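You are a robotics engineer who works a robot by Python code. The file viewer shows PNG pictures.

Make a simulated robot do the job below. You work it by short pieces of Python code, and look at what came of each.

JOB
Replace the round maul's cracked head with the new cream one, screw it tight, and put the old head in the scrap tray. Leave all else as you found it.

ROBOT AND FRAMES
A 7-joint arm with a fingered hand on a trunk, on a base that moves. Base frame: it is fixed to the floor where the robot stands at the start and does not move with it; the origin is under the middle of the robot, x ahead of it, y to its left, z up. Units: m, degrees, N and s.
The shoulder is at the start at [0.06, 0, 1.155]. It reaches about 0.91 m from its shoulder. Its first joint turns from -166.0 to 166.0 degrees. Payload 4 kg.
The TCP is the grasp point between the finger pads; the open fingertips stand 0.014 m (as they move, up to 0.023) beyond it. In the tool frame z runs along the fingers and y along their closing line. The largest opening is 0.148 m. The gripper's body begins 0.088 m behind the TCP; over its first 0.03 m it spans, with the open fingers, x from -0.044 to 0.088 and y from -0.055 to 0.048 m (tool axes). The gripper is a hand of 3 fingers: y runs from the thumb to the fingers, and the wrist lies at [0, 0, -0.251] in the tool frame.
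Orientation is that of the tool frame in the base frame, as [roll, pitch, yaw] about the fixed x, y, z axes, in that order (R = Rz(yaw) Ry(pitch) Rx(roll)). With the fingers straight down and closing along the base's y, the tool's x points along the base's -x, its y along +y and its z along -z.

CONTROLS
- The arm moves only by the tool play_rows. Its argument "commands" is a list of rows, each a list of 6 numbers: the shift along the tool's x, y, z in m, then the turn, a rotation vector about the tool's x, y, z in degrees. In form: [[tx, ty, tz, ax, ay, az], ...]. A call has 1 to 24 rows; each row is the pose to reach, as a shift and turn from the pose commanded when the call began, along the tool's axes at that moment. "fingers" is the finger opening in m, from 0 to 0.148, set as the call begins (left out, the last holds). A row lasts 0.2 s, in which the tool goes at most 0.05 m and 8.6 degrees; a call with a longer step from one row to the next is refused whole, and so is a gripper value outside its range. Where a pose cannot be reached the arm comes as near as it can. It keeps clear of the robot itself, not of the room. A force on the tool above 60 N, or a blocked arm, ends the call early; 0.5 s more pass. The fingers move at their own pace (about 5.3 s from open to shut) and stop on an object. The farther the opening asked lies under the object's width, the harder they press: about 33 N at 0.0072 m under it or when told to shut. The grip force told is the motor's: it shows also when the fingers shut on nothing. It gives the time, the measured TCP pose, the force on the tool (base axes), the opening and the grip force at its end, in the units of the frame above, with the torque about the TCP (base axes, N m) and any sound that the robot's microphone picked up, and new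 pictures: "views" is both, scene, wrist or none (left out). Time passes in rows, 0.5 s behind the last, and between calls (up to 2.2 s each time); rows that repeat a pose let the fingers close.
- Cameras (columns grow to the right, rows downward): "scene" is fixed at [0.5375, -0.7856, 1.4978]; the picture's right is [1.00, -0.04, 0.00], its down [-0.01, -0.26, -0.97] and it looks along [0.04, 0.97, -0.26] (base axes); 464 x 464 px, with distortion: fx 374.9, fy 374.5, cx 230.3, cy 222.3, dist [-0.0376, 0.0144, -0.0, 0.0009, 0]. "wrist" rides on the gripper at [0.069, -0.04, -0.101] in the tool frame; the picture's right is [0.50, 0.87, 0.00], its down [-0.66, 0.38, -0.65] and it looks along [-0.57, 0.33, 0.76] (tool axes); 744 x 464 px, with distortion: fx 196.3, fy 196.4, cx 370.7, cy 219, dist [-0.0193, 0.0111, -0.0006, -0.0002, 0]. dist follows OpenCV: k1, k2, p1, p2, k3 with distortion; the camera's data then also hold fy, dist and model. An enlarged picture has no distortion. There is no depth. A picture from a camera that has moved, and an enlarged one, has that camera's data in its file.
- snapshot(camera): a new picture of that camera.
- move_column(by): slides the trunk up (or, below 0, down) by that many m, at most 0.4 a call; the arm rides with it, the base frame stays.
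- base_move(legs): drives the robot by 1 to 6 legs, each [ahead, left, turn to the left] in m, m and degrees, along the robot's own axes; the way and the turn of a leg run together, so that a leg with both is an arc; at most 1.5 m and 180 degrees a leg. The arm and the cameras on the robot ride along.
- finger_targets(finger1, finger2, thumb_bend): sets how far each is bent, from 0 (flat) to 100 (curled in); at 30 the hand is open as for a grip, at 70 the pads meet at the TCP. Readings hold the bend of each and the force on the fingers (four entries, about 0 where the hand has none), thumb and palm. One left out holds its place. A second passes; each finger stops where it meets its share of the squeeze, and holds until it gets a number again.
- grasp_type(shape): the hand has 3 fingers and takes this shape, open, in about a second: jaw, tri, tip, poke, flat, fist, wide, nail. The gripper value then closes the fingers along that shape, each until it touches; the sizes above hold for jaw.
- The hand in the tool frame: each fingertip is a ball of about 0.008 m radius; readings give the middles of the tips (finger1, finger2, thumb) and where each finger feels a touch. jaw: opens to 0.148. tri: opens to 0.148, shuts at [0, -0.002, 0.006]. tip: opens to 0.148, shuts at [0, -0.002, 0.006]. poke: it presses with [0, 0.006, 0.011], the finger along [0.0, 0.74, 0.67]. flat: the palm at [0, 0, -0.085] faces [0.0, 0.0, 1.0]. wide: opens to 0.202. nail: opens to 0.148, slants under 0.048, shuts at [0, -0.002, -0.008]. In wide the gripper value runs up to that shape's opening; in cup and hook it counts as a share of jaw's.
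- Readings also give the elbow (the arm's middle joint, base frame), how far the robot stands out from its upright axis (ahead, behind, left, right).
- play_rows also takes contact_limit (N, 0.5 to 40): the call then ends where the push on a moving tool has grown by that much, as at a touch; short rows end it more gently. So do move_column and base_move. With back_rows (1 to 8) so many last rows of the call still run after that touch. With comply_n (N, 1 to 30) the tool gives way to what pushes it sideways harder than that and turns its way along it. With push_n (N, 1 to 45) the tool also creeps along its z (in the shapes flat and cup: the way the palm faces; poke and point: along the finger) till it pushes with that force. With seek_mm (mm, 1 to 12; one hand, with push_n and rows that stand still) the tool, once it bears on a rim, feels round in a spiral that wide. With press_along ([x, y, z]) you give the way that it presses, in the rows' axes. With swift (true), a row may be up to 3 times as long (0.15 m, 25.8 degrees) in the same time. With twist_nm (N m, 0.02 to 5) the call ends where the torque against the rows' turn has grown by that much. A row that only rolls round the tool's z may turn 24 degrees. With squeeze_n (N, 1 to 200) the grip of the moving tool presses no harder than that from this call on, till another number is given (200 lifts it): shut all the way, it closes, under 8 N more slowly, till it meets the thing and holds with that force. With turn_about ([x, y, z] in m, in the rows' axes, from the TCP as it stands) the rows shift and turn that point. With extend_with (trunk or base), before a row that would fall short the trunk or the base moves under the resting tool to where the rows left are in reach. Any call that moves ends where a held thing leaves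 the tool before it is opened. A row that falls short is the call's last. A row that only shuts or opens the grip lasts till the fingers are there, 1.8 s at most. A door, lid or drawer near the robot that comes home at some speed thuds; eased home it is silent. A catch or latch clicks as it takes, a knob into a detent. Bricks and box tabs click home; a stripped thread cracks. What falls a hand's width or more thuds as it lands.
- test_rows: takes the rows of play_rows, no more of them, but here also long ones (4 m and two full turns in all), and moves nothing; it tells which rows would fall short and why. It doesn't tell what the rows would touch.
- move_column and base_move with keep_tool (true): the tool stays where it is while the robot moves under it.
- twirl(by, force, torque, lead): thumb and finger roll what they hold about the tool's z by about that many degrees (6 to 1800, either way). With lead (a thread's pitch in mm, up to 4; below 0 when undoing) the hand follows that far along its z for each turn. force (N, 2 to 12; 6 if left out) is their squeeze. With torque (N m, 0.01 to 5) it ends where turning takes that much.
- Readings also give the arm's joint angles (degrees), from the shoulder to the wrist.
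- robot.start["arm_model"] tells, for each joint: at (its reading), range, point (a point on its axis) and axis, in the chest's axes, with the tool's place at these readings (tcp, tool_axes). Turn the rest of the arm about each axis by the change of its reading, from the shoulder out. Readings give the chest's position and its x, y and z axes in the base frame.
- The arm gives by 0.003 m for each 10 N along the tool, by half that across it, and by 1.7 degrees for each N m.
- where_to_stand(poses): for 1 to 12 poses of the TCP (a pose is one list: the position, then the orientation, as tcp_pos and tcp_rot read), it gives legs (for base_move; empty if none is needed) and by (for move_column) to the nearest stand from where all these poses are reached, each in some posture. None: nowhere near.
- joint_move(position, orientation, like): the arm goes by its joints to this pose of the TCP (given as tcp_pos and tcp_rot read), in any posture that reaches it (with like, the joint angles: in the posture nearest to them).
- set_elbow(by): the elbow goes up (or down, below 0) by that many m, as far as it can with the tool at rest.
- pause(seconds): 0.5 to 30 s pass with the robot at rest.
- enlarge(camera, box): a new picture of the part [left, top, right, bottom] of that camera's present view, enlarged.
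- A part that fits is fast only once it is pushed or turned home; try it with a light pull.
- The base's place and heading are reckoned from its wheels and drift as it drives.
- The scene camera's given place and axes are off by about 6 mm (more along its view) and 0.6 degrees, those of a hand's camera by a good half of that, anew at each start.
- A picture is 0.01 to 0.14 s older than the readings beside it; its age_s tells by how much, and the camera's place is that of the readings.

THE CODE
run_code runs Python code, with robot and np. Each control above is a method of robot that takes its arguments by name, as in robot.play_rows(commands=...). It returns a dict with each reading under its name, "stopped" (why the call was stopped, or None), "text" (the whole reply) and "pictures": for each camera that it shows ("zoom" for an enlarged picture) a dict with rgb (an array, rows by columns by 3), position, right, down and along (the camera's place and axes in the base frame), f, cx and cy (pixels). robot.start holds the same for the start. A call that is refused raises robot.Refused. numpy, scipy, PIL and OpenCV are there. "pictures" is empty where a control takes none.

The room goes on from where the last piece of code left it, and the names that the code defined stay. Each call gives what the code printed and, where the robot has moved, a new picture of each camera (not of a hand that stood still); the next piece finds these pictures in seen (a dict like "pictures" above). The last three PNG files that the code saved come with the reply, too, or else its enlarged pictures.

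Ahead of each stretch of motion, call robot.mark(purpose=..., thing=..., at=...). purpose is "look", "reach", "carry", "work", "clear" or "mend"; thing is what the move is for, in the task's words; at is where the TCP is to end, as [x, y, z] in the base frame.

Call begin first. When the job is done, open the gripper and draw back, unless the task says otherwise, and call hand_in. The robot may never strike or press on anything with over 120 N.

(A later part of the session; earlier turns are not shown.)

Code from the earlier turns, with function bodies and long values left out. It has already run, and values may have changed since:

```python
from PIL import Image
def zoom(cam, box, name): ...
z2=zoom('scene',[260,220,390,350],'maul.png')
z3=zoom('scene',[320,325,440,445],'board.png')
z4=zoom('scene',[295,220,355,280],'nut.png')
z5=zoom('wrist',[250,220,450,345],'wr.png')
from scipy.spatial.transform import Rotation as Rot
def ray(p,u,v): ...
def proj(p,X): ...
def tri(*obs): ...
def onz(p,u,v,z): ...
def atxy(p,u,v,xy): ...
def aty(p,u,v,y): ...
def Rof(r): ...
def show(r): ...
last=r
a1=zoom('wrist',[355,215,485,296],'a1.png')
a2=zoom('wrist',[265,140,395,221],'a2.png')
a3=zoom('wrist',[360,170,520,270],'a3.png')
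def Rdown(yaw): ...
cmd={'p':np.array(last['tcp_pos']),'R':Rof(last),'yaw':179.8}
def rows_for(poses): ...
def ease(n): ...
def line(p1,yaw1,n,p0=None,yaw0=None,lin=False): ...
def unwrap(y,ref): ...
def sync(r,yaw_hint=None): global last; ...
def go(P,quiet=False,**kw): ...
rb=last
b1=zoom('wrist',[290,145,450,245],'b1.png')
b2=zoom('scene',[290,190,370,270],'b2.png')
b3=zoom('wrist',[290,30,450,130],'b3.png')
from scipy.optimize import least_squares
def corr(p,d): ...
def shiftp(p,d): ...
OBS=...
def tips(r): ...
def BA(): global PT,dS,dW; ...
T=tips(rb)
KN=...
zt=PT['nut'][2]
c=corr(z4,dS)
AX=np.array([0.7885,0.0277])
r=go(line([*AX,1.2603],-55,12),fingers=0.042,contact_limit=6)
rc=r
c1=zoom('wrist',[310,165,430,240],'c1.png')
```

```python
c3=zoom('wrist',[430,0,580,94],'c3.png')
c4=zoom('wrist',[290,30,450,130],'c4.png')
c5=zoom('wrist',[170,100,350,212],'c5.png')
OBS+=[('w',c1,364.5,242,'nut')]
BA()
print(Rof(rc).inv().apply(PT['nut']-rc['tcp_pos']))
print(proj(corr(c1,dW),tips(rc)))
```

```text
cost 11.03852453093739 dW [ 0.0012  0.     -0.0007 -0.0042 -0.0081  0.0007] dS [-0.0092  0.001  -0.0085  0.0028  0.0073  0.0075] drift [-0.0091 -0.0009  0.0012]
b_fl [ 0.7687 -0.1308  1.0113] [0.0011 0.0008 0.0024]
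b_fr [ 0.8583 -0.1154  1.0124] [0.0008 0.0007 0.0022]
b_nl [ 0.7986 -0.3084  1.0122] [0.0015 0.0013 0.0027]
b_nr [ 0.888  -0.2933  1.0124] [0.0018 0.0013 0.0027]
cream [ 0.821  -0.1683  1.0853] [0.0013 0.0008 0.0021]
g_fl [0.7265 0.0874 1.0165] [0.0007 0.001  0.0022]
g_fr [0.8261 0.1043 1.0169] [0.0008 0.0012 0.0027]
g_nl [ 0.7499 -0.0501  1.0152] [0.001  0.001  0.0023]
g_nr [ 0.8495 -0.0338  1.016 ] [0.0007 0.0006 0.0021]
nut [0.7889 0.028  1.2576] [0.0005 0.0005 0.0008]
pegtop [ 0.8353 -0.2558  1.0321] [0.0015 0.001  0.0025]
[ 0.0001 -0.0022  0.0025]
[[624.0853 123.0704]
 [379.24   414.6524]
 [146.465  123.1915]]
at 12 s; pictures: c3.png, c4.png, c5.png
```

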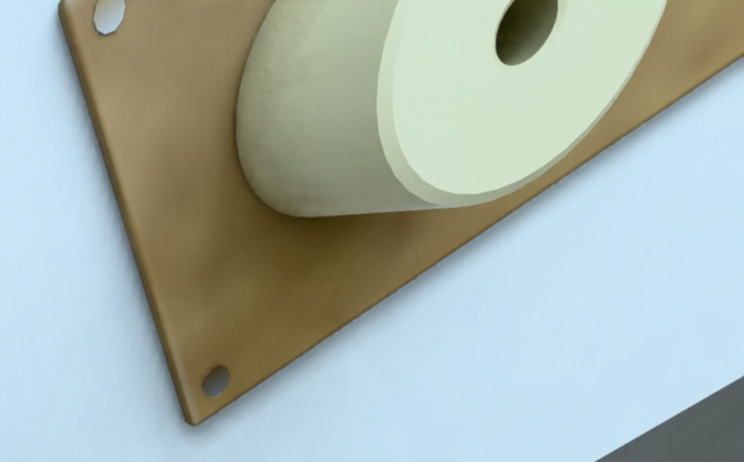

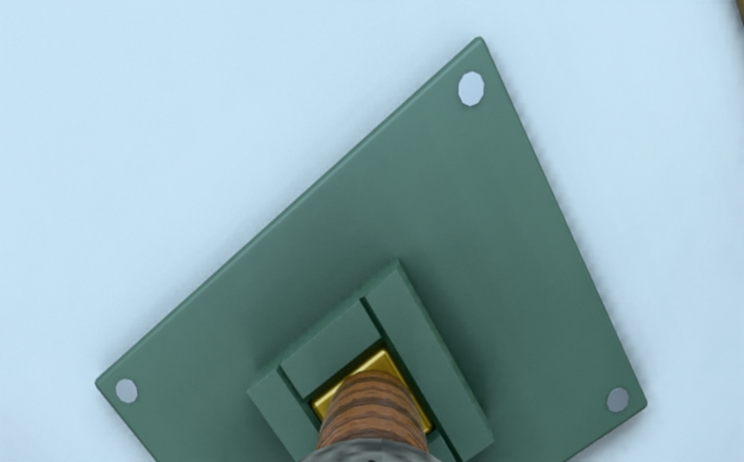

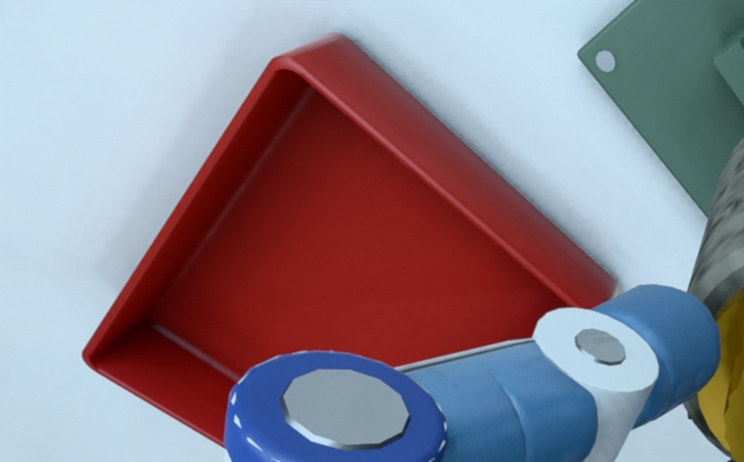

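```python
OBS+=[('w',c3,215.5,381,'b_fl'),('w',c3,109,14,'b_fr'),('w',c3,527,26,'cream'),('w',c4,471,88.5,'g_nr'),('w',c4,618,400,'g_nl'),('w',c4,126.5,391,'g_fr')]
BA()
def go(P,quiet=False,**kw):
    global last
    r=robot.play_rows(commands=rows_for([(p,Rdown(y)) for p,y in P]),**kw)
    last=r
    if r['stopped'] or kw.get('push_n'):
        print('TEXT:',r['text'][:400])
        j0=cmd.get('j7'); hint=cmd['yaw']-(r['joint angles'][6]-j0)
        sync(r,hint)
    else:
        cmd['p']=np.array(P[-1][0],float);cmd['yaw']=P[-1][1];cmd['R']=Rdown(P[-1][1])
    cmd['j7']=r['joint angles'][6]
    if not quiet: show(r)
    for k in r:
        if 'sound' in k or 'hear' in k: print('SOUND',k,r[k])
    return r
cmd['j7']=last['joint angles'][6]
AX=PT['nut'][:2].copy()
p=np.r_[AX,1.2603]
r=go(line(p,-55,2)+[(p,-55)]*5,fingers=0.0,squeeze_n=25)
print(r['text'])
d1=zoom('wrist',[310,165,430,240],'d1.png')
d2=zoom('scene',[290,195,360,265],'d2.png')
```

```text
cost 16.188758718369076 dW [ 0.001   0.0007 -0.0036  0.0003 -0.0085 -0.0011] dS [-0.0106  0.0001 -0.0196  0.0016  0.0055  0.0072] drift [-0.0122 -0.0004  0.0003]
b_fl [ 0.7691 -0.1316  1.0069] [0.0005 0.0005 0.0012]
b_fr [ 0.8599 -0.1156  1.0077] [0.0004 0.0006 0.0013]
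b_nl [ 0.8    -0.3114  1.0078] [0.001  0.0007 0.0017]
b_nr [ 0.8906 -0.296   1.0078] [0.0012 0.0008 0.0017]
cream [ 0.8227 -0.169   1.0814] [0.0005 0.0006 0.001 ]
g_fl [0.7258 0.0899 1.0117] [0.0006 0.0005 0.0014]
g_fr [0.827  0.1075 1.0115] [0.0005 0.0005 0.0017]
g_nl [ 0.7498 -0.0502  1.0111] [0.0004 0.0005 0.0012]
g_nr [ 0.851  -0.033   1.0112] [0.0004 0.0004 0.0013]
nut [0.7887 0.0285 1.2571] [0.0004 0.0004 0.0008]
pegtop [ 0.8371 -0.2579  1.0277] [0.0011 0.0007 0.0016]
clock 13.2 | stopped None | tcp_pos [0.7878, 0.0297, 1.2602] | tcp_rot [-179.8, -0.1, -55.1] | wrist_force [1.1, 1.0, 1.4] | moment [0.01, 0.01, 0.01] | finger_gap 0.0276 | gripper_force 17.5 | bend [63.0, 64.0, 63.0] | finger forces [16.3, 14.3, 0.0, 0.0, 16.3, 0.0] | fingertips [[0.0175, 0.0113, 0.0049], [-0.0169, 0.0097, 0.0049], [-0.0001, -0.0192, 0.0052]] | joint angles [17.1, 5.0, 23.1, 87.6, -1.9, 87.6, 151.0] | 
clock: 13.2
tcp_pos: [0.7878, 0.0297, 1.2602]
tcp_rot: [-179.8, -0.1, -55.1]
wrist_force: [1.1, 1.0, 1.4]
mean force: [0.2, 0.14, 0.29]
moment: [0.01, 0.01, 0.01]
finger_gap: 0.0276
gripper_force: 17.5
shape: tip
bend: [63.0, 64.0, 63.0]
finger forces: [16.3, 14.3, 0.0, 0.0, 16.3, 0.0]
fingertips: [[0.0175, 0.0113, 0.0049], [-0.0169, 0.0097, 0.0049], [-0.0001, -0.0192, 0.0052]]
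touch: [[0.0146, 0.0082, 0.0063], [-0.0137, 0.0085, 0.0053], [0.0007, -0.0149, 0.0047]]
joint angles: [17.1, 5.0, 23.1, 87.6, -1.9, 87.6, 151.0]
elbow: [0.4644, -0.002, 1.4889]
joints allow a turn about the tool's z of: [20.0, -360.0]
trunk travel left (down, up): [-0.59, 0.0]
robot x, y, heading: [0.3387, 0.0007, -0.2]
stands out: [0.548, 0.32, 0.326, 0.264]
chest position: [0.3422, 0.0028, 1.1549]
chest axes: [[1.0, -0.0034, -0.0001], [0.0034, 1.0, -0.0001], [0.0001, 0.0001, 1.0]]
at 13 s; pictures: scene, wrist, d1.png, d2.png
```

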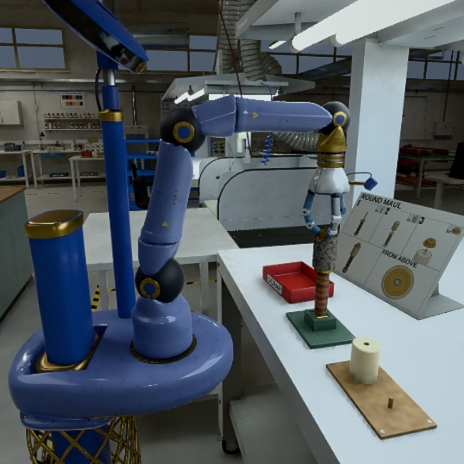

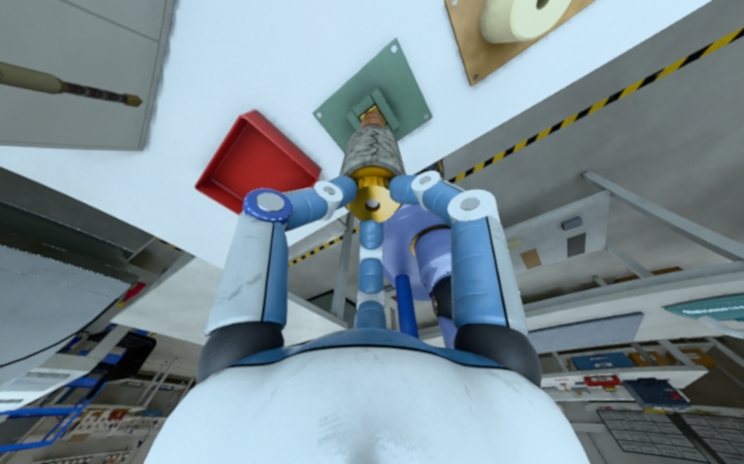

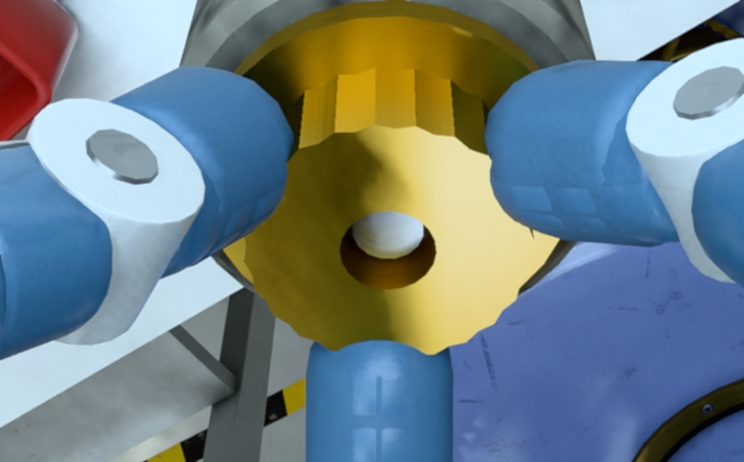

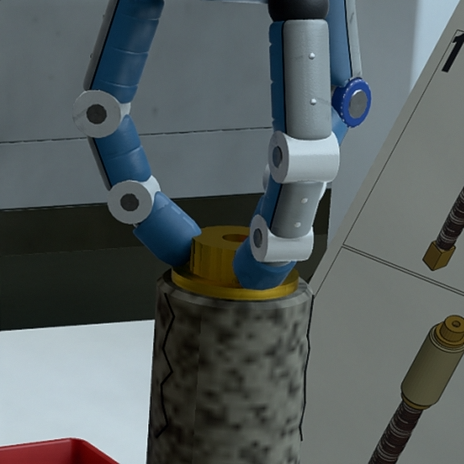

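```python
robot.mark(purpose='work',thing="maul's brass nut (unscrew)",at=[*AX,1.262])
r=go(line([*AX,1.2604],-30,4,lin=True),twist_nm=1.5)
d3=zoom('wrist',[310,165,430,240],'d3.png')
d4=zoom('wrist',[320,70,420,132],'d4.png')
```

```text
clock 15.2 | stopped None | tcp_pos [0.7876, 0.0291, 1.2602] | tcp_rot [-179.9, -0.2, -30.0] | wrist_force [0.0, 1.0, -4.0] | moment [0.0, -0.03, -0.02] | finger_gap 0.0277 | gripper_force 25.1 | bend [63.0, 64.0, 63.0] | finger forces [21.1, 18.3, 0.0, 0.0, 21.1, 0.0] | fingertips [[0.019, 0.0113, 0.005], [-0.0169, 0.0097, 0.0049], [-0.0001, -0.0192, 0.0052]] | joint angles [17.7, 5.2, 23.8, 87.4, -2.0, 87.8, 126.0] |
at 15 s; pictures: scene, wrist, d3.png, d4.png
```

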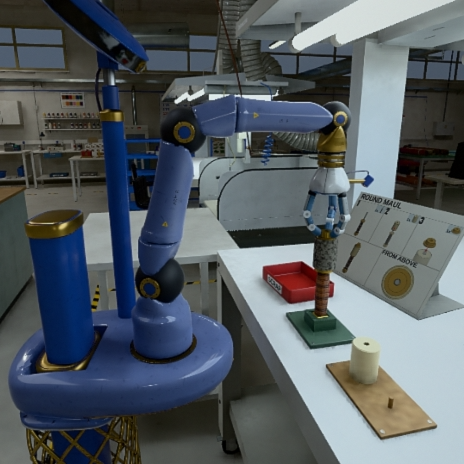

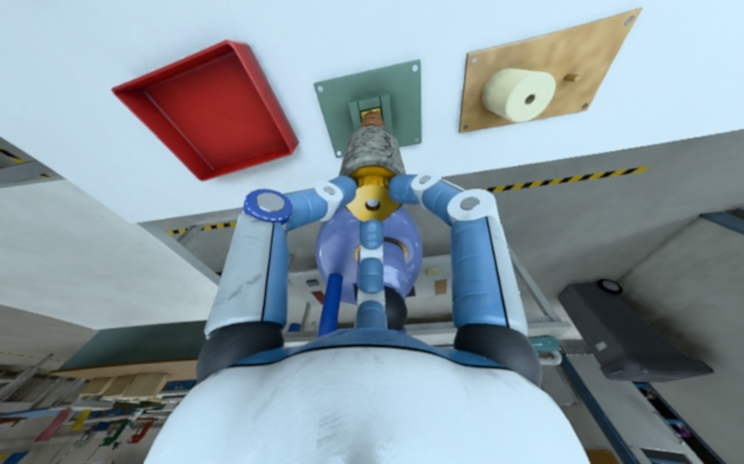

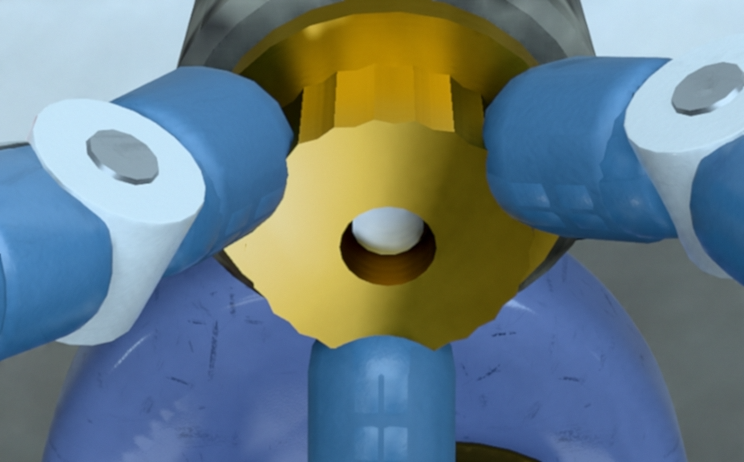

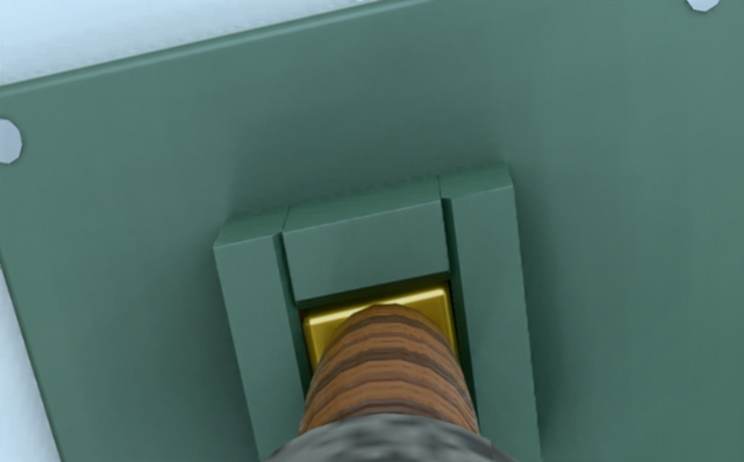

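```python
e1=zoom('wrist',[450,0,660,135],'e1.png')
e2=zoom('wrist',[495,55,605,124],'e2.png')
e3=zoom('wrist',[85,30,335,186],'e3.png')
```

```text
at 15 s; pictures: e1.png, e2.png, e3.png
```

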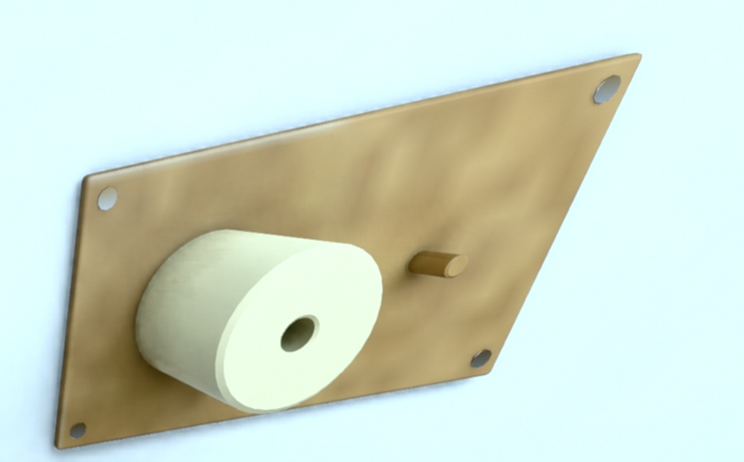

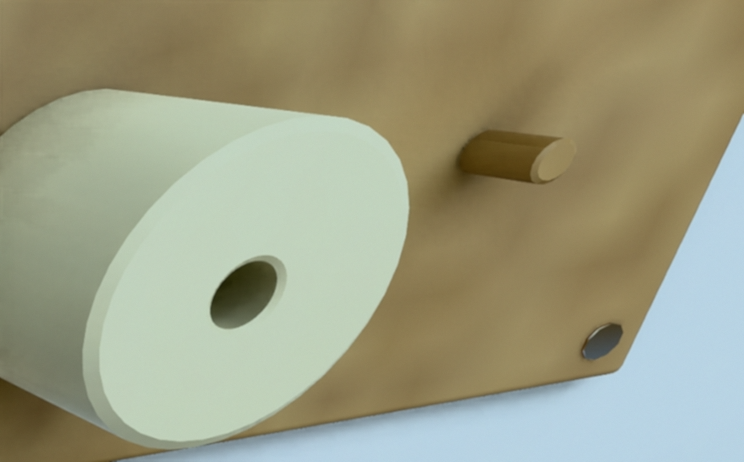

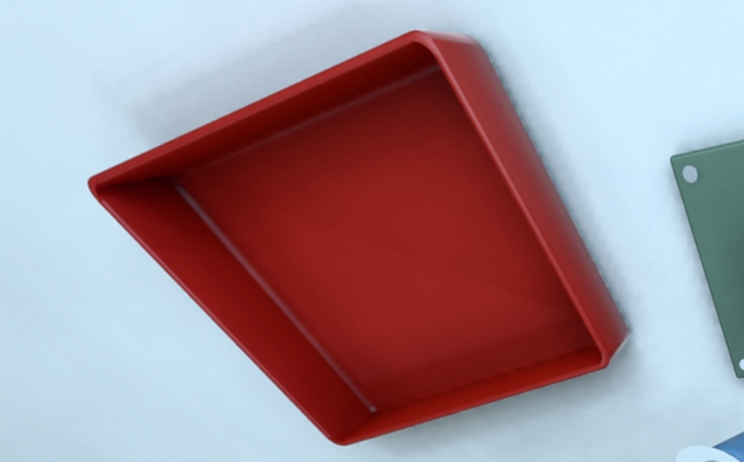

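```python
OBS+=[('w',e1,78,430,'b_fl'),('w',e1,107.5,198,'b_fr'),('w',e1,607,89,'b_nr'),('w',e2,602,341,'b_nl'),('w',e2,248,292,'cream'),('w',e2,556,160,'pegtop'),('w',e3,690,174,'g_fr'),
('w',e3,92,184,'t_fr'),('s',z2,148,146,'t_fr'),('w',e3,418,34,'t_nr'),('s',z2,263,224,'t_nr'),('w',a3,369,394,'t_nr'),('w',e3,606,364,'t_nl'),('s',z2,103,251,'t_nl'),('w',a3,475,249,'t_nl'),('w',e3,340,443,'t_fl'),('s',z2,10,164,'t_fl')]
BA()
p=np.r_[AX,1.2612]
try:
    r=go(line(p,256,15,lin=True)+[(p,256)]*2,twist_nm=1.0)
except robot.Refused as e:
    print('refused',e)
print(last['text'])
f1=zoom('wrist',[310,165,430,240],'f1.png')
f2=zoom('scene',[290,195,360,265],'f2.png')
```

```text
cost 44.56341419402817 dW [ 0.0009  0.0002 -0.0036 -0.0011 -0.0081 -0.0029] dS [-0.0107 -0.0011 -0.0214 -0.      0.0054  0.0055] drift [-0.0134 -0.0018  0.0011]
b_fl [ 0.7697 -0.1315  1.0065] [0.0004 0.0004 0.001 ]
b_fr [ 0.8604 -0.1153  1.0075] [0.0004 0.0005 0.0012]
b_nl [ 0.8015 -0.3115  1.0069] [0.0006 0.0006 0.001 ]
b_nr [ 0.8926 -0.2957  1.0065] [0.0006 0.0007 0.001 ]
cream [ 0.8236 -0.1688  1.0811] [0.0004 0.0005 0.0009]
g_fl [0.7256 0.0898 1.0116] [0.0005 0.0005 0.0012]
g_fr [0.8267 0.1076 1.0117] [0.0004 0.0005 0.0015]
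g_nl [ 0.7501 -0.05    1.0107] [0.0004 0.0004 0.0011]
g_nr [ 0.8511 -0.0327  1.011 ] [0.0004 0.0004 0.0011]
nut [0.7888 0.0287 1.2569] [0.0004 0.0004 0.0008]
pegtop [ 0.8392 -0.2584  1.0274] [0.0005 0.0006 0.001 ]
t_fl [0.687  0.3501 1.0422] [0.0013 0.0021 0.002 ]
t_fr [0.8274 0.3899 1.0418] [0.0009 0.0033 0.0028]
t_nl [0.7393 0.1646 1.0418] [0.0006 0.0008 0.0013]
t_nr [0.8801 0.2065 1.0409] [0.0007 0.0011 0.0016]
clock 18.8 | stopped None | tcp_pos [0.7901, 0.0303, 1.2609] | tcp_rot [179.9, -0.3, -104.2] | wrist_force [-1.0, 0.1, -3.1] | moment [-0.02, -0.01, -0.05] | finger_gap 0.0277 | gripper_force 25.0 | bend [63.0, 64.0, 63.0] | finger forces [22.9, 19.6, 0.1, 0.0, 23.9, 0.0] | fingertips [[0.019, 0.0113, 0.005], [-0.0169, 0.0097, 0.0049], [-0.0001, -0.0192, 0.0052]] | joint angles [39.1, 7.3, 48.6, 86.9, -5.6, 88.4, -156.7] | 
clock: 18.8
tcp_pos: [0.7901, 0.0303, 1.2609]
tcp_rot: [179.9, -0.3, -104.2]
wrist_force: [-1.0, 0.1, -3.1]
mean force: [0.26, 0.11, -3.0]
moment: [-0.02, -0.01, -0.05]
finger_gap: 0.0277
gripper_force: 25.0
shape: tip
bend: [63.0, 64.0, 63.0]
finger forces: [22.9, 19.6, 0.1, 0.0, 23.9, 0.0]
fingertips: [[0.019, 0.0113, 0.005], [-0.0169, 0.0097, 0.0049], [-0.0001, -0.0192, 0.0052]]
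touch: [[0.0159, 0.0076, 0.005], [-0.0133, 0.0083, 0.0046], [0.0013, -0.0145, 0.005]]
joint angles: [39.1, 7.3, 48.6, 86.9, -5.6, 88.4, -156.7]
elbow: [0.4671, -0.0182, 1.4864]
joints allow a turn about the tool's z of: [330.0, -60.0]
trunk travel left (down, up): [-0.59, 0.0]
robot x, y, heading: [0.3387, 0.0007, -0.2]
stands out: [0.514, 0.32, 0.326, 0.264]
chest position: [0.3424, 0.0028, 1.1552]
chest axes: [[1.0, -0.0035, -0.0003], [0.0035, 1.0, -0.0001], [0.0003, 0.0001, 1.0]]
at 19 s; pictures: scene, wrist, f1.png, f2.png
```

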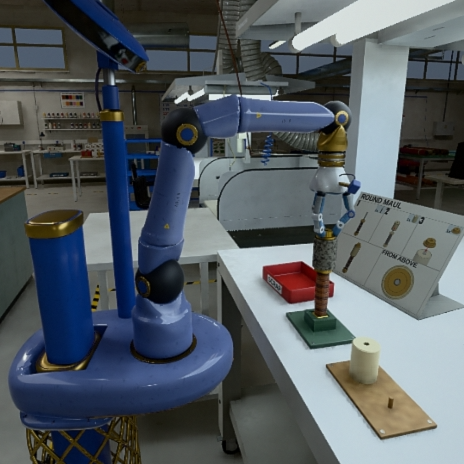

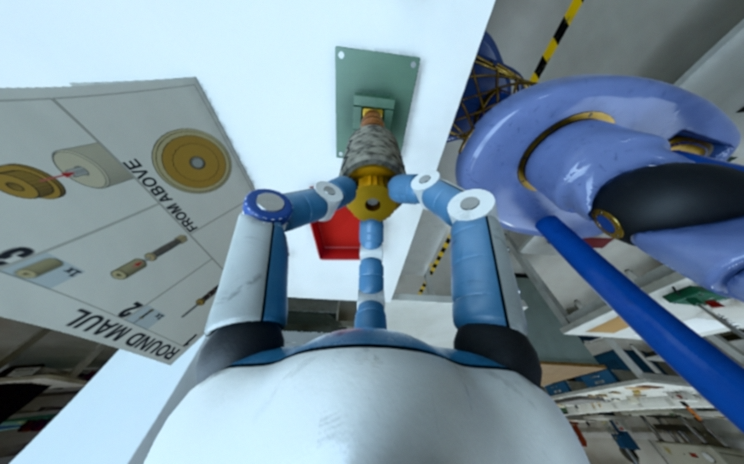

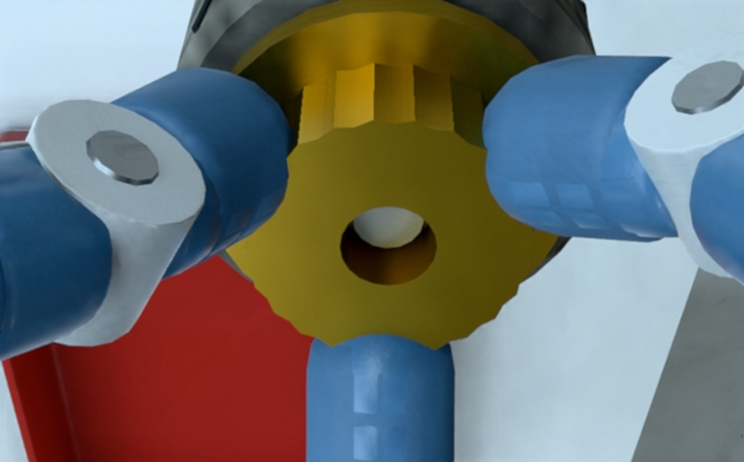

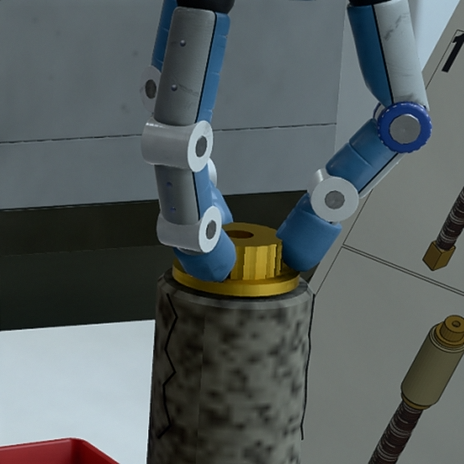

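```python
turned=304.0
LEAD=0.0015/360
Y0,Y1=-58,256
def stroke_off(pull=0.0008):
    global turned
    z=1.2603+turned*LEAD
    p0=cmd['p'].copy();p=np.r_[AX,z]
    r=go([(p0,cmd['yaw'])]+line(p,Y0,14,lin=True),fingers=0.040,quiet=True)
    if r['stopped']: return r
    r=go([(p,Y0)]*2,fingers=0.0,squeeze_n=12,quiet=True)
    print('grip',r['finger_gap'],r['gripper_force'],r.get('mean force'),r['tcp_pos'],r.get('touch'))
    if r['stopped']: return r
    p1=np.r_[AX,z+(Y1-Y0)*LEAD+pull]
    r=go(line(p1,Y1,15,lin=True)+[(p1,Y1)]*2,twist_nm=0.8,quiet=True)
    turned+=Y1-Y0
    print('turned',turned,r['clock'],r['stopped'],r.get('mean force'),r['moment'],r['tcp_pos'],p1,r['finger_gap'],r['gripper_force'],r['joint angles'][6])
    return r
r=stroke_off()
g1=zoom('wrist',[310,165,430,240],'g1.png')
g2=zoom('scene',[290,195,360,265],'g2.png')
```

```text
grip 0.0284 8.4 [-0.15, -0.44, 0.4] [0.7878, 0.0301, 1.263] [[0.0133, 0.009, 0.0061], [-0.0127, 0.0092, 0.0055], [-0.0003, -0.0158, 0.0046]]
turned 618.0 28.3 None [-0.22, -0.04, -0.97] [0.02, 0.03, -0.03] [0.7891, 0.03, 1.2652] [0.7887 0.0285 1.2637] 0.0278 10.8 -159.1
at 28 s; pictures: scene, wrist, g1.png, g2.png
```

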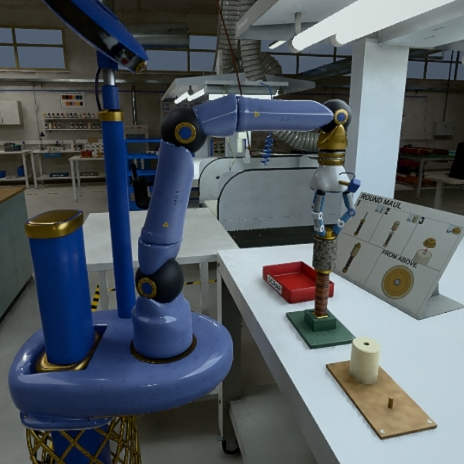

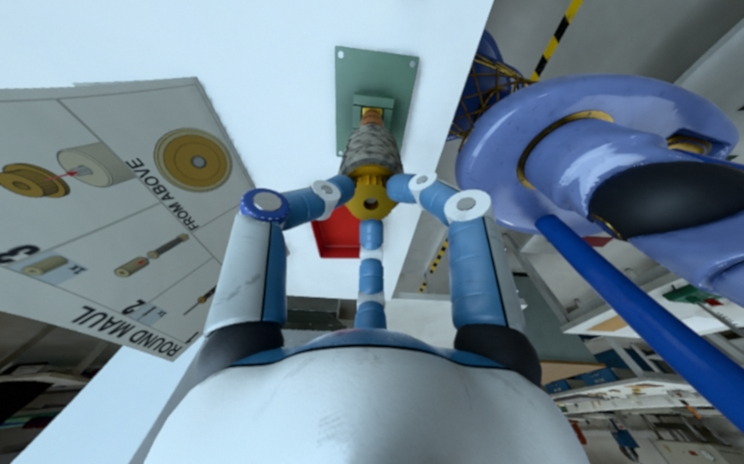

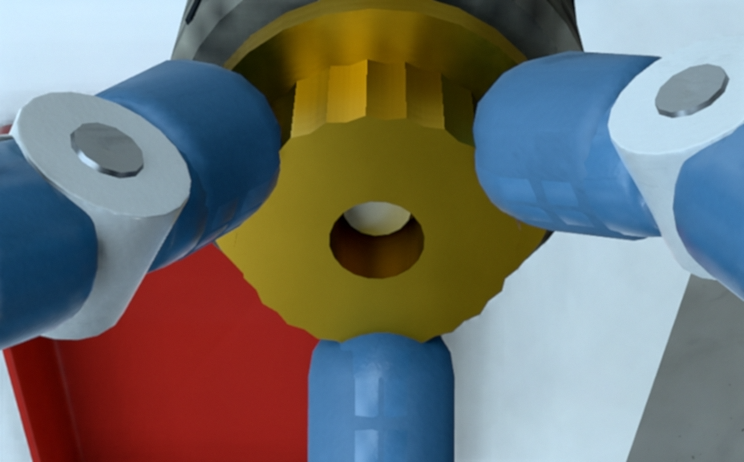

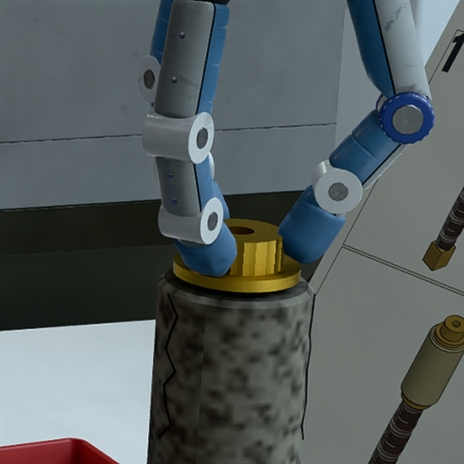

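```python
ZG=1.2588
def stroke_off(pull=0.0013):
    global turned
    z=ZG+turned*LEAD
    p0=cmd['p'].copy();p=np.r_[AX,z]
    r=go([(p0,cmd['yaw'])]+line(p,Y0,14,lin=True),fingers=0.040,quiet=True)
    if r['stopped']: return r
    r=go([(p,Y0)]*2,fingers=0.0,squeeze_n=15,quiet=True)
    print('grip',r['finger_gap'],r['gripper_force'],r.get('mean force'),r['tcp_pos'],r.get('touch'))
    if r['stopped']: return r
    p1=np.r_[AX,z+(Y1-Y0)*LEAD+pull]
    r=go(line(p1,Y1,15,lin=True)+[(p1,Y1)]*2,twist_nm=0.8,quiet=True)
    turned+=Y1-Y0
    print('turned',turned,r['clock'],r['stopped'],r.get('mean force'),r['moment'],r['tcp_pos'],p1,r['finger_gap'],r['gripper_force'],r['joint angles'][6])
    return r
r=stroke_off()
g1=zoom('wrist',[310,165,430,240],'g1.png')
g2=zoom('scene',[290,195,360,265],'g2.png')
```

```text
grip 0.0291 10.4 [-0.46, 0.51, 0.33] [0.7886, 0.0298, 1.2627] [[0.0147, 0.0083, 0.0042], [-0.0148, 0.0074, 0.0079], [-0.0012, -0.0148, 0.0042]]
turned 932.0 38.6 None [-0.14, -0.45, 0.13] [-0.01, 0.01, -0.03] [0.7886, 0.0299, 1.2655] [0.7887 0.0285 1.264 ] 0.028 14.9 -159.3
at 39 s; pictures: scene, wrist, g1.png, g2.png
```

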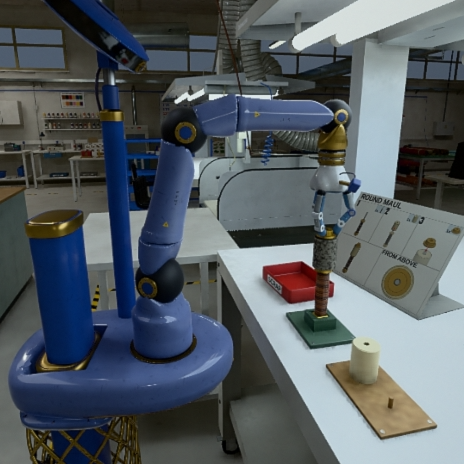

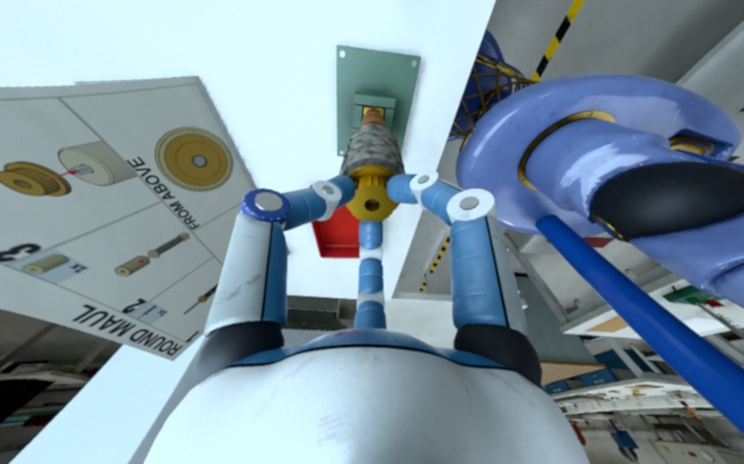

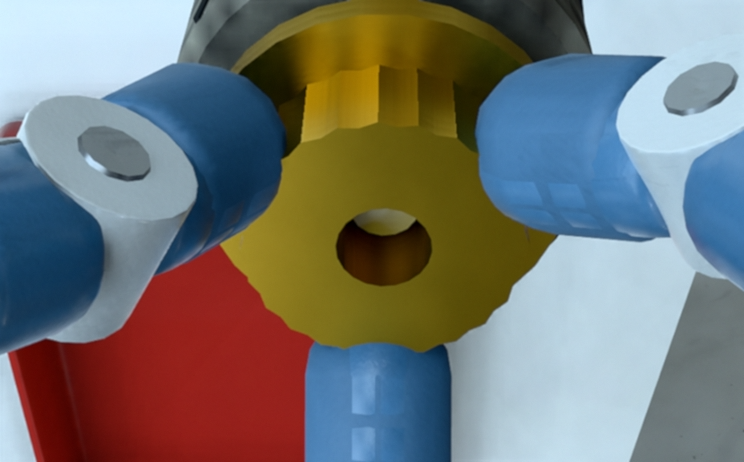

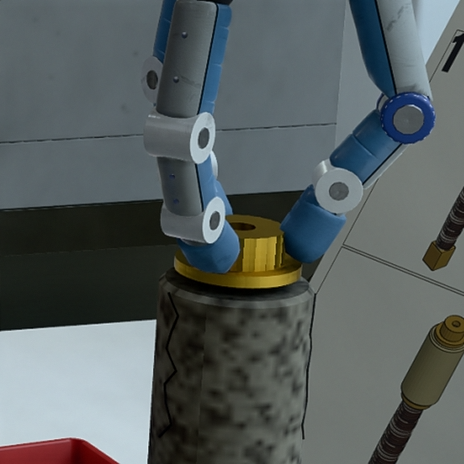

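```python
p=cmd['p']+[0,0,0.0016]
r=go(line(p,Y1,2,lin=True)+[(p,Y1)]*2,quiet=True)
print(r['text'])
g1=zoom('wrist',[310,165,430,240],'g1.png')
g2=zoom('scene',[290,195,360,265],'g2.png')
```

```text
clock: 39.7
tcp_pos: [0.7903, 0.0286, 1.2659]
tcp_rot: [180.0, 0.1, -104.2]
wrist_force: [-0.3, -0.6, -4.0]
mean force: [-0.23, 0.02, -3.28]
moment: [0.0, 0.09, -0.09]
finger_gap: 0.0283
gripper_force: 15.6
shape: tip
bend: [63.0, 63.0, 63.0]
finger forces: [11.2, 13.2, 0.1, 0.0, 12.8, 0.0]
fingertips: [[0.0182, 0.0098, 0.0052], [-0.0182, 0.0099, 0.0052], [0.0, -0.0207, 0.0049]]
touch: [[0.0146, 0.0081, 0.0047], [-0.0142, 0.008, 0.0057], [-0.0019, -0.0145, 0.0049]]
joint angles: [23.6, 5.8, 30.5, 86.3, -2.8, 88.7, -159.3]
elbow: [0.4662, -0.0053, 1.4877]
joints allow a turn about the tool's z of: [330.0, -10.0]
trunk travel left (down, up): [-0.59, 0.0]
robot x, y, heading: [0.3387, 0.0007, -0.2]
stands out: [0.515, 0.32, 0.326, 0.264]
chest position: [0.3423, 0.0028, 1.1553]
chest axes: [[1.0, -0.0034, -0.0002], [0.0034, 1.0, -0.0001], [0.0002, 0.0001, 1.0]]
at 40 s; pictures: scene, wrist, g1.png, g2.png
```

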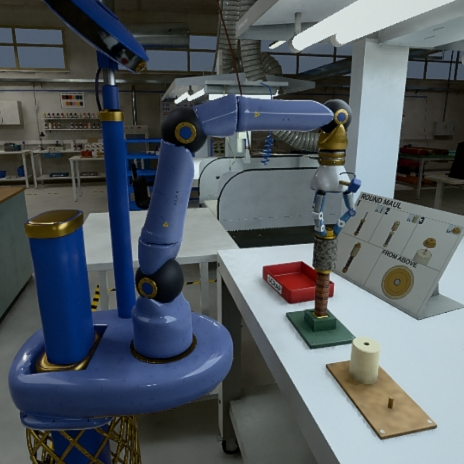

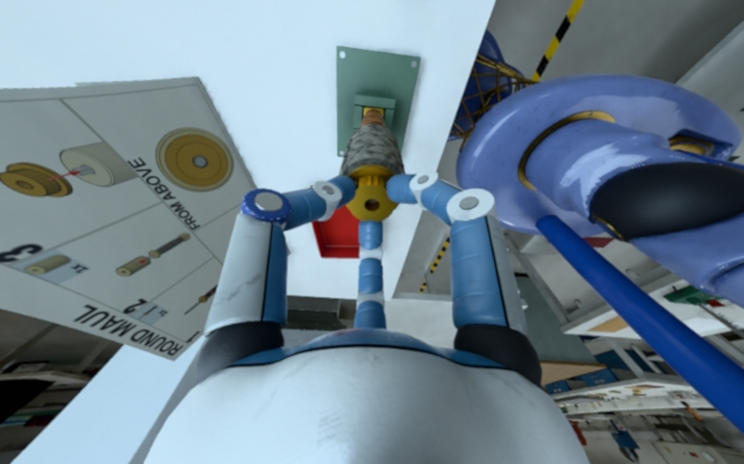

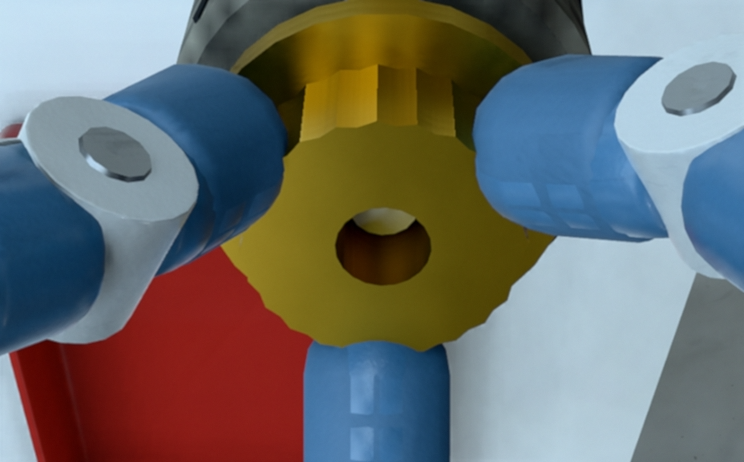

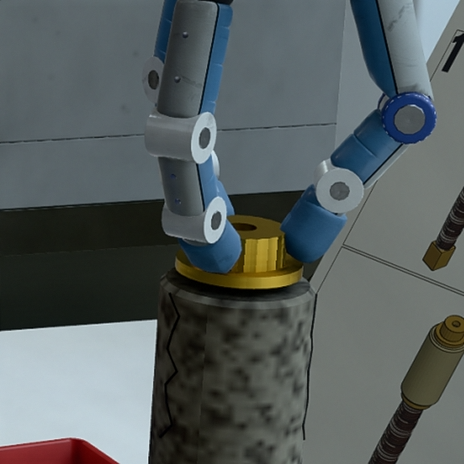

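```python
ZG=1.2592
def stroke_off(pull=0.0026):
    global turned
    z=ZG+turned*LEAD
    p0=cmd['p'].copy();p=np.r_[AX,z]
    r=go([(p0,cmd['yaw'])]+line(p,Y0,14,lin=True),fingers=0.040,quiet=True)
    if r['stopped']: return r
    r=go([(p,Y0)]*2,fingers=0.0,squeeze_n=15,quiet=True)
    print('grip',r['finger_gap'],r['gripper_force'],r.get('mean force'),r['tcp_pos'])
    if r['stopped']: return r
    P=[]
    for i in range(1,16):
        a=i/15;P.append((np.r_[AX,z+(Y1-Y0)*LEAD*a+pull*a*a],Y0+(Y1-Y0)*a))
    r=go(P+[P[-1]]*2,twist_nm=0.8,quiet=True)
    turned+=Y1-Y0
    print('turned',turned,r['clock'],r['stopped'],r.get('mean force'),r['moment'],r['tcp_pos'],P[-1][0],r['finger_gap'],r['gripper_force'],r['joint angles'][6])
    return r
for k in range(2):
    r=stroke_off()
    if r['stopped'] or r['mean force'][2]>-2.0: break
g1=zoom('wrist',[310,165,430,240],'g1.png')
g2=zoom('scene',[290,195,360,265],'g2.png')
```

```text
grip 0.0293 15.2 [-0.39, 0.02, 0.11] [0.7887, 0.0296, 1.2639]
turned 1246.0 48.9 None [0.22, -0.65, -7.65] [-0.1, 0.1, -0.01] [0.7894, 0.0289, 1.2658] [0.7887 0.0285 1.267 ] 0.0293 15.0 -159.4
grip 0.0293 11.8 [-0.05, -0.14, 0.18] [0.79, 0.0302, 1.2655]
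turned 1560.0 60.2 None [0.12, -0.27, -0.97] [-0.02, 0.02, 0.0] [0.7905, 0.0289, 1.2685] [0.7887 0.0285 1.2683] 0.0291 14.4 -160.3
at 60 s; pictures: scene, wrist, g1.png, g2.png
```

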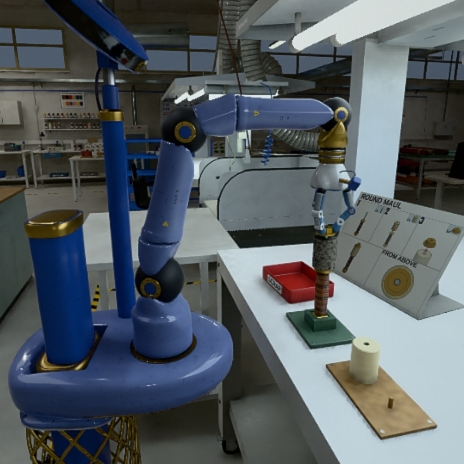

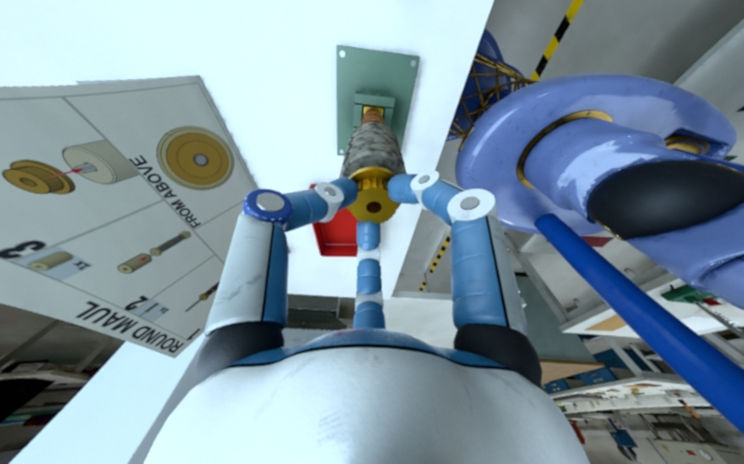

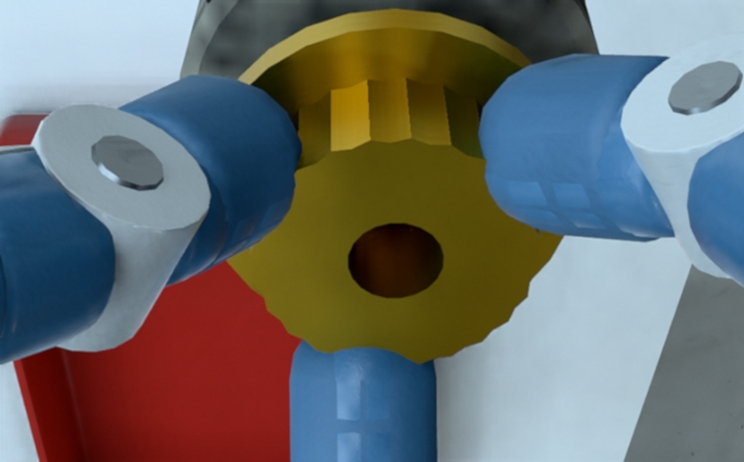

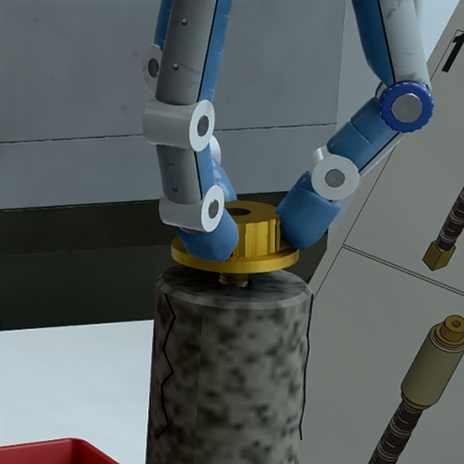

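```python
from scipy.interpolate import PchipInterpolator
def path(wps,yaw1,n,p0=None,yaw0=None):
    W=np.array([cmd['p'] if p0 is None else p0]+[list(w) for w in wps],float)
    yaw0=cmd['yaw'] if yaw0 is None else yaw0
    s=np.r_[0,np.cumsum(np.linalg.norm(np.diff(W,axis=0),axis=1))]
    f=PchipInterpolator(s/s[-1],W)
    t=np.arange(1,n+1)/n; a=0.2*t+0.8*(3*t*t-2*t**3)
    return [(f(x),yaw0+(yaw1-yaw0)*x) for x in a]
PEG=PT['pegtop'].copy()
robot.mark(purpose='carry',thing="maul's brass nut (park on the spare peg)",at=[PEG[0],PEG[1],1.025])
P=path([[*AX,1.29],[0.80,-0.04,1.305],[0.828,-0.20,1.22],[PEG[0],PEG[1],1.12],[PEG[0],PEG[1],1.085]],190,20)
print(robot.test_rows(commands=rows_for([(p,Rdown(y)) for p,y in P]))['text'])
r=go(P+[P[-1]]*2);rh=r
h1=zoom('wrist',[305,145,445,232],'h1.png')
h2=zoom('scene',[345,335,435,425],'h2.png')
h3=zoom('scene',[295,215,355,275],'h3.png')
```

```text
every row is in reach
fingertips at the last pose, as now bent (base frame): [[0.818, -0.249, 1.08], [0.856, -0.245, 1.081], [0.842, -0.275, 1.081]]
TEXT: clock: 61.3
tcp_pos: [0.7917, 0.0158, 1.2994]
tcp_rot: [-179.9, 0.3, -110.7]
wrist_force: [-0.1, 0.1, -0.2]
moment: [0.05, 0.03, 0.01]
finger_gap: 0.0127
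gripper_force: 0.0
shape: tip
bend: [67.0, 67.0, 67.0]
finger forces: [0.0, 0.0, 0.0, 0.1, 0.0, 0.1]
fingertips: [[0.011, 0.0074, 0.0056], [-0.0116, 0.0072, 0.0053], [-0.0003, -0.0134, 0.0058]]
joint angles: [16.2, 6.1, 20.3, 79.5, -1.9, 94.5, -1
clock 61.3 | stopped stopped in row 4: the held thing left the tool; the commanded pose is now the measured one | tcp_pos [0.7917, 0.0158, 1.2994] | tcp_rot [-179.9, 0.3, -110.7] | wrist_force [-0.1, 0.1, -0.2] | moment [0.05, 0.03, 0.01] | finger_gap 0.0127 | gripper_force 0.0 | bend [67.0, 67.0, 67.0] | finger forces [0.0, 0.0, 0.0, 0.1, 0.0, 0.1] | fingertips [[0.011, 0.0074, 0.0056], [-0.0116, 0.0072, 0.0053], [-0.0003, -0.0134, 0.0058]] | joint angles [16.2, 6.1, 20.3, 79.5, -1.9, 94.5, -155.7] | 
SOUND heard thud
at 62 s; pictures: scene, wrist, h1.png, h2.png, h3.png
```

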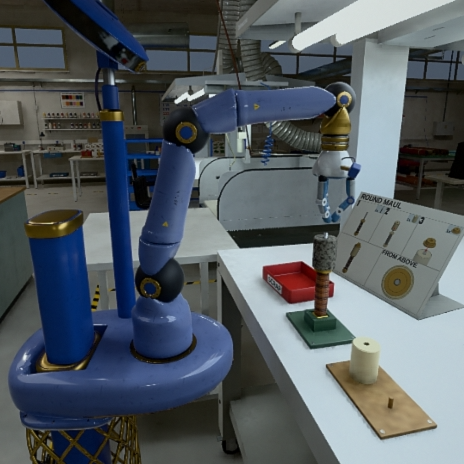

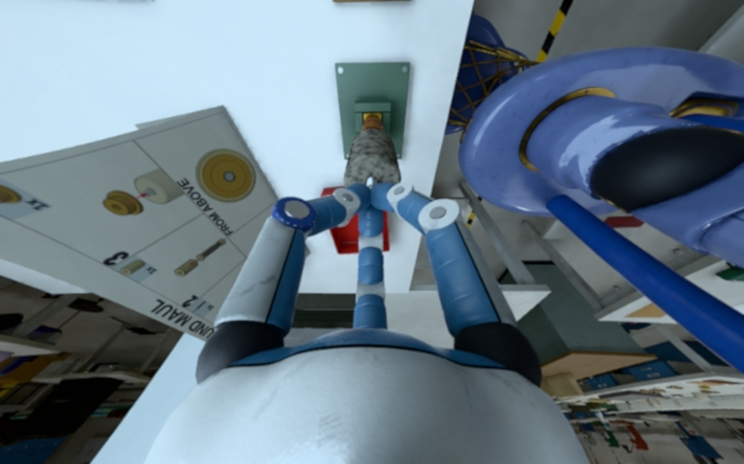

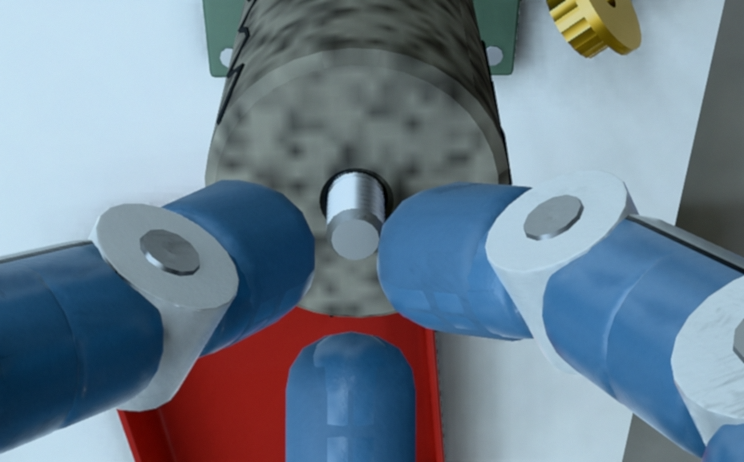

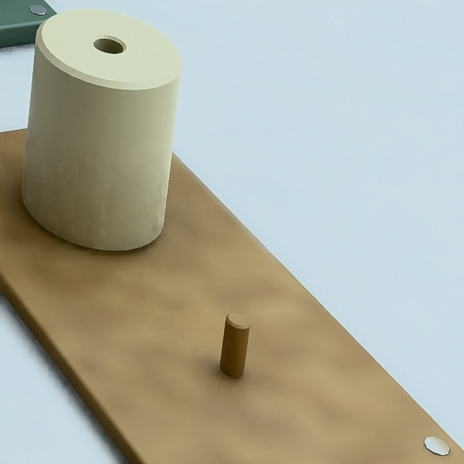

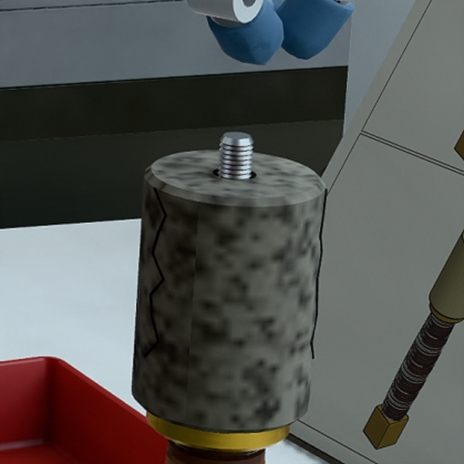

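```python
s=robot.snapshot(camera='wrist');Image.fromarray(s['pictures']['wrist']['rgb']).resize((1488,928),Image.LANCZOS).save('s1.png');print(s['text'])
i1=zoom('wrist',[330,0,744,258],'i1.png')
i2=zoom('scene',[150,230,384,464],'i2.png')
```

```text
taken
at 62 s; pictures: s1.png, i1.png, i2.png
```

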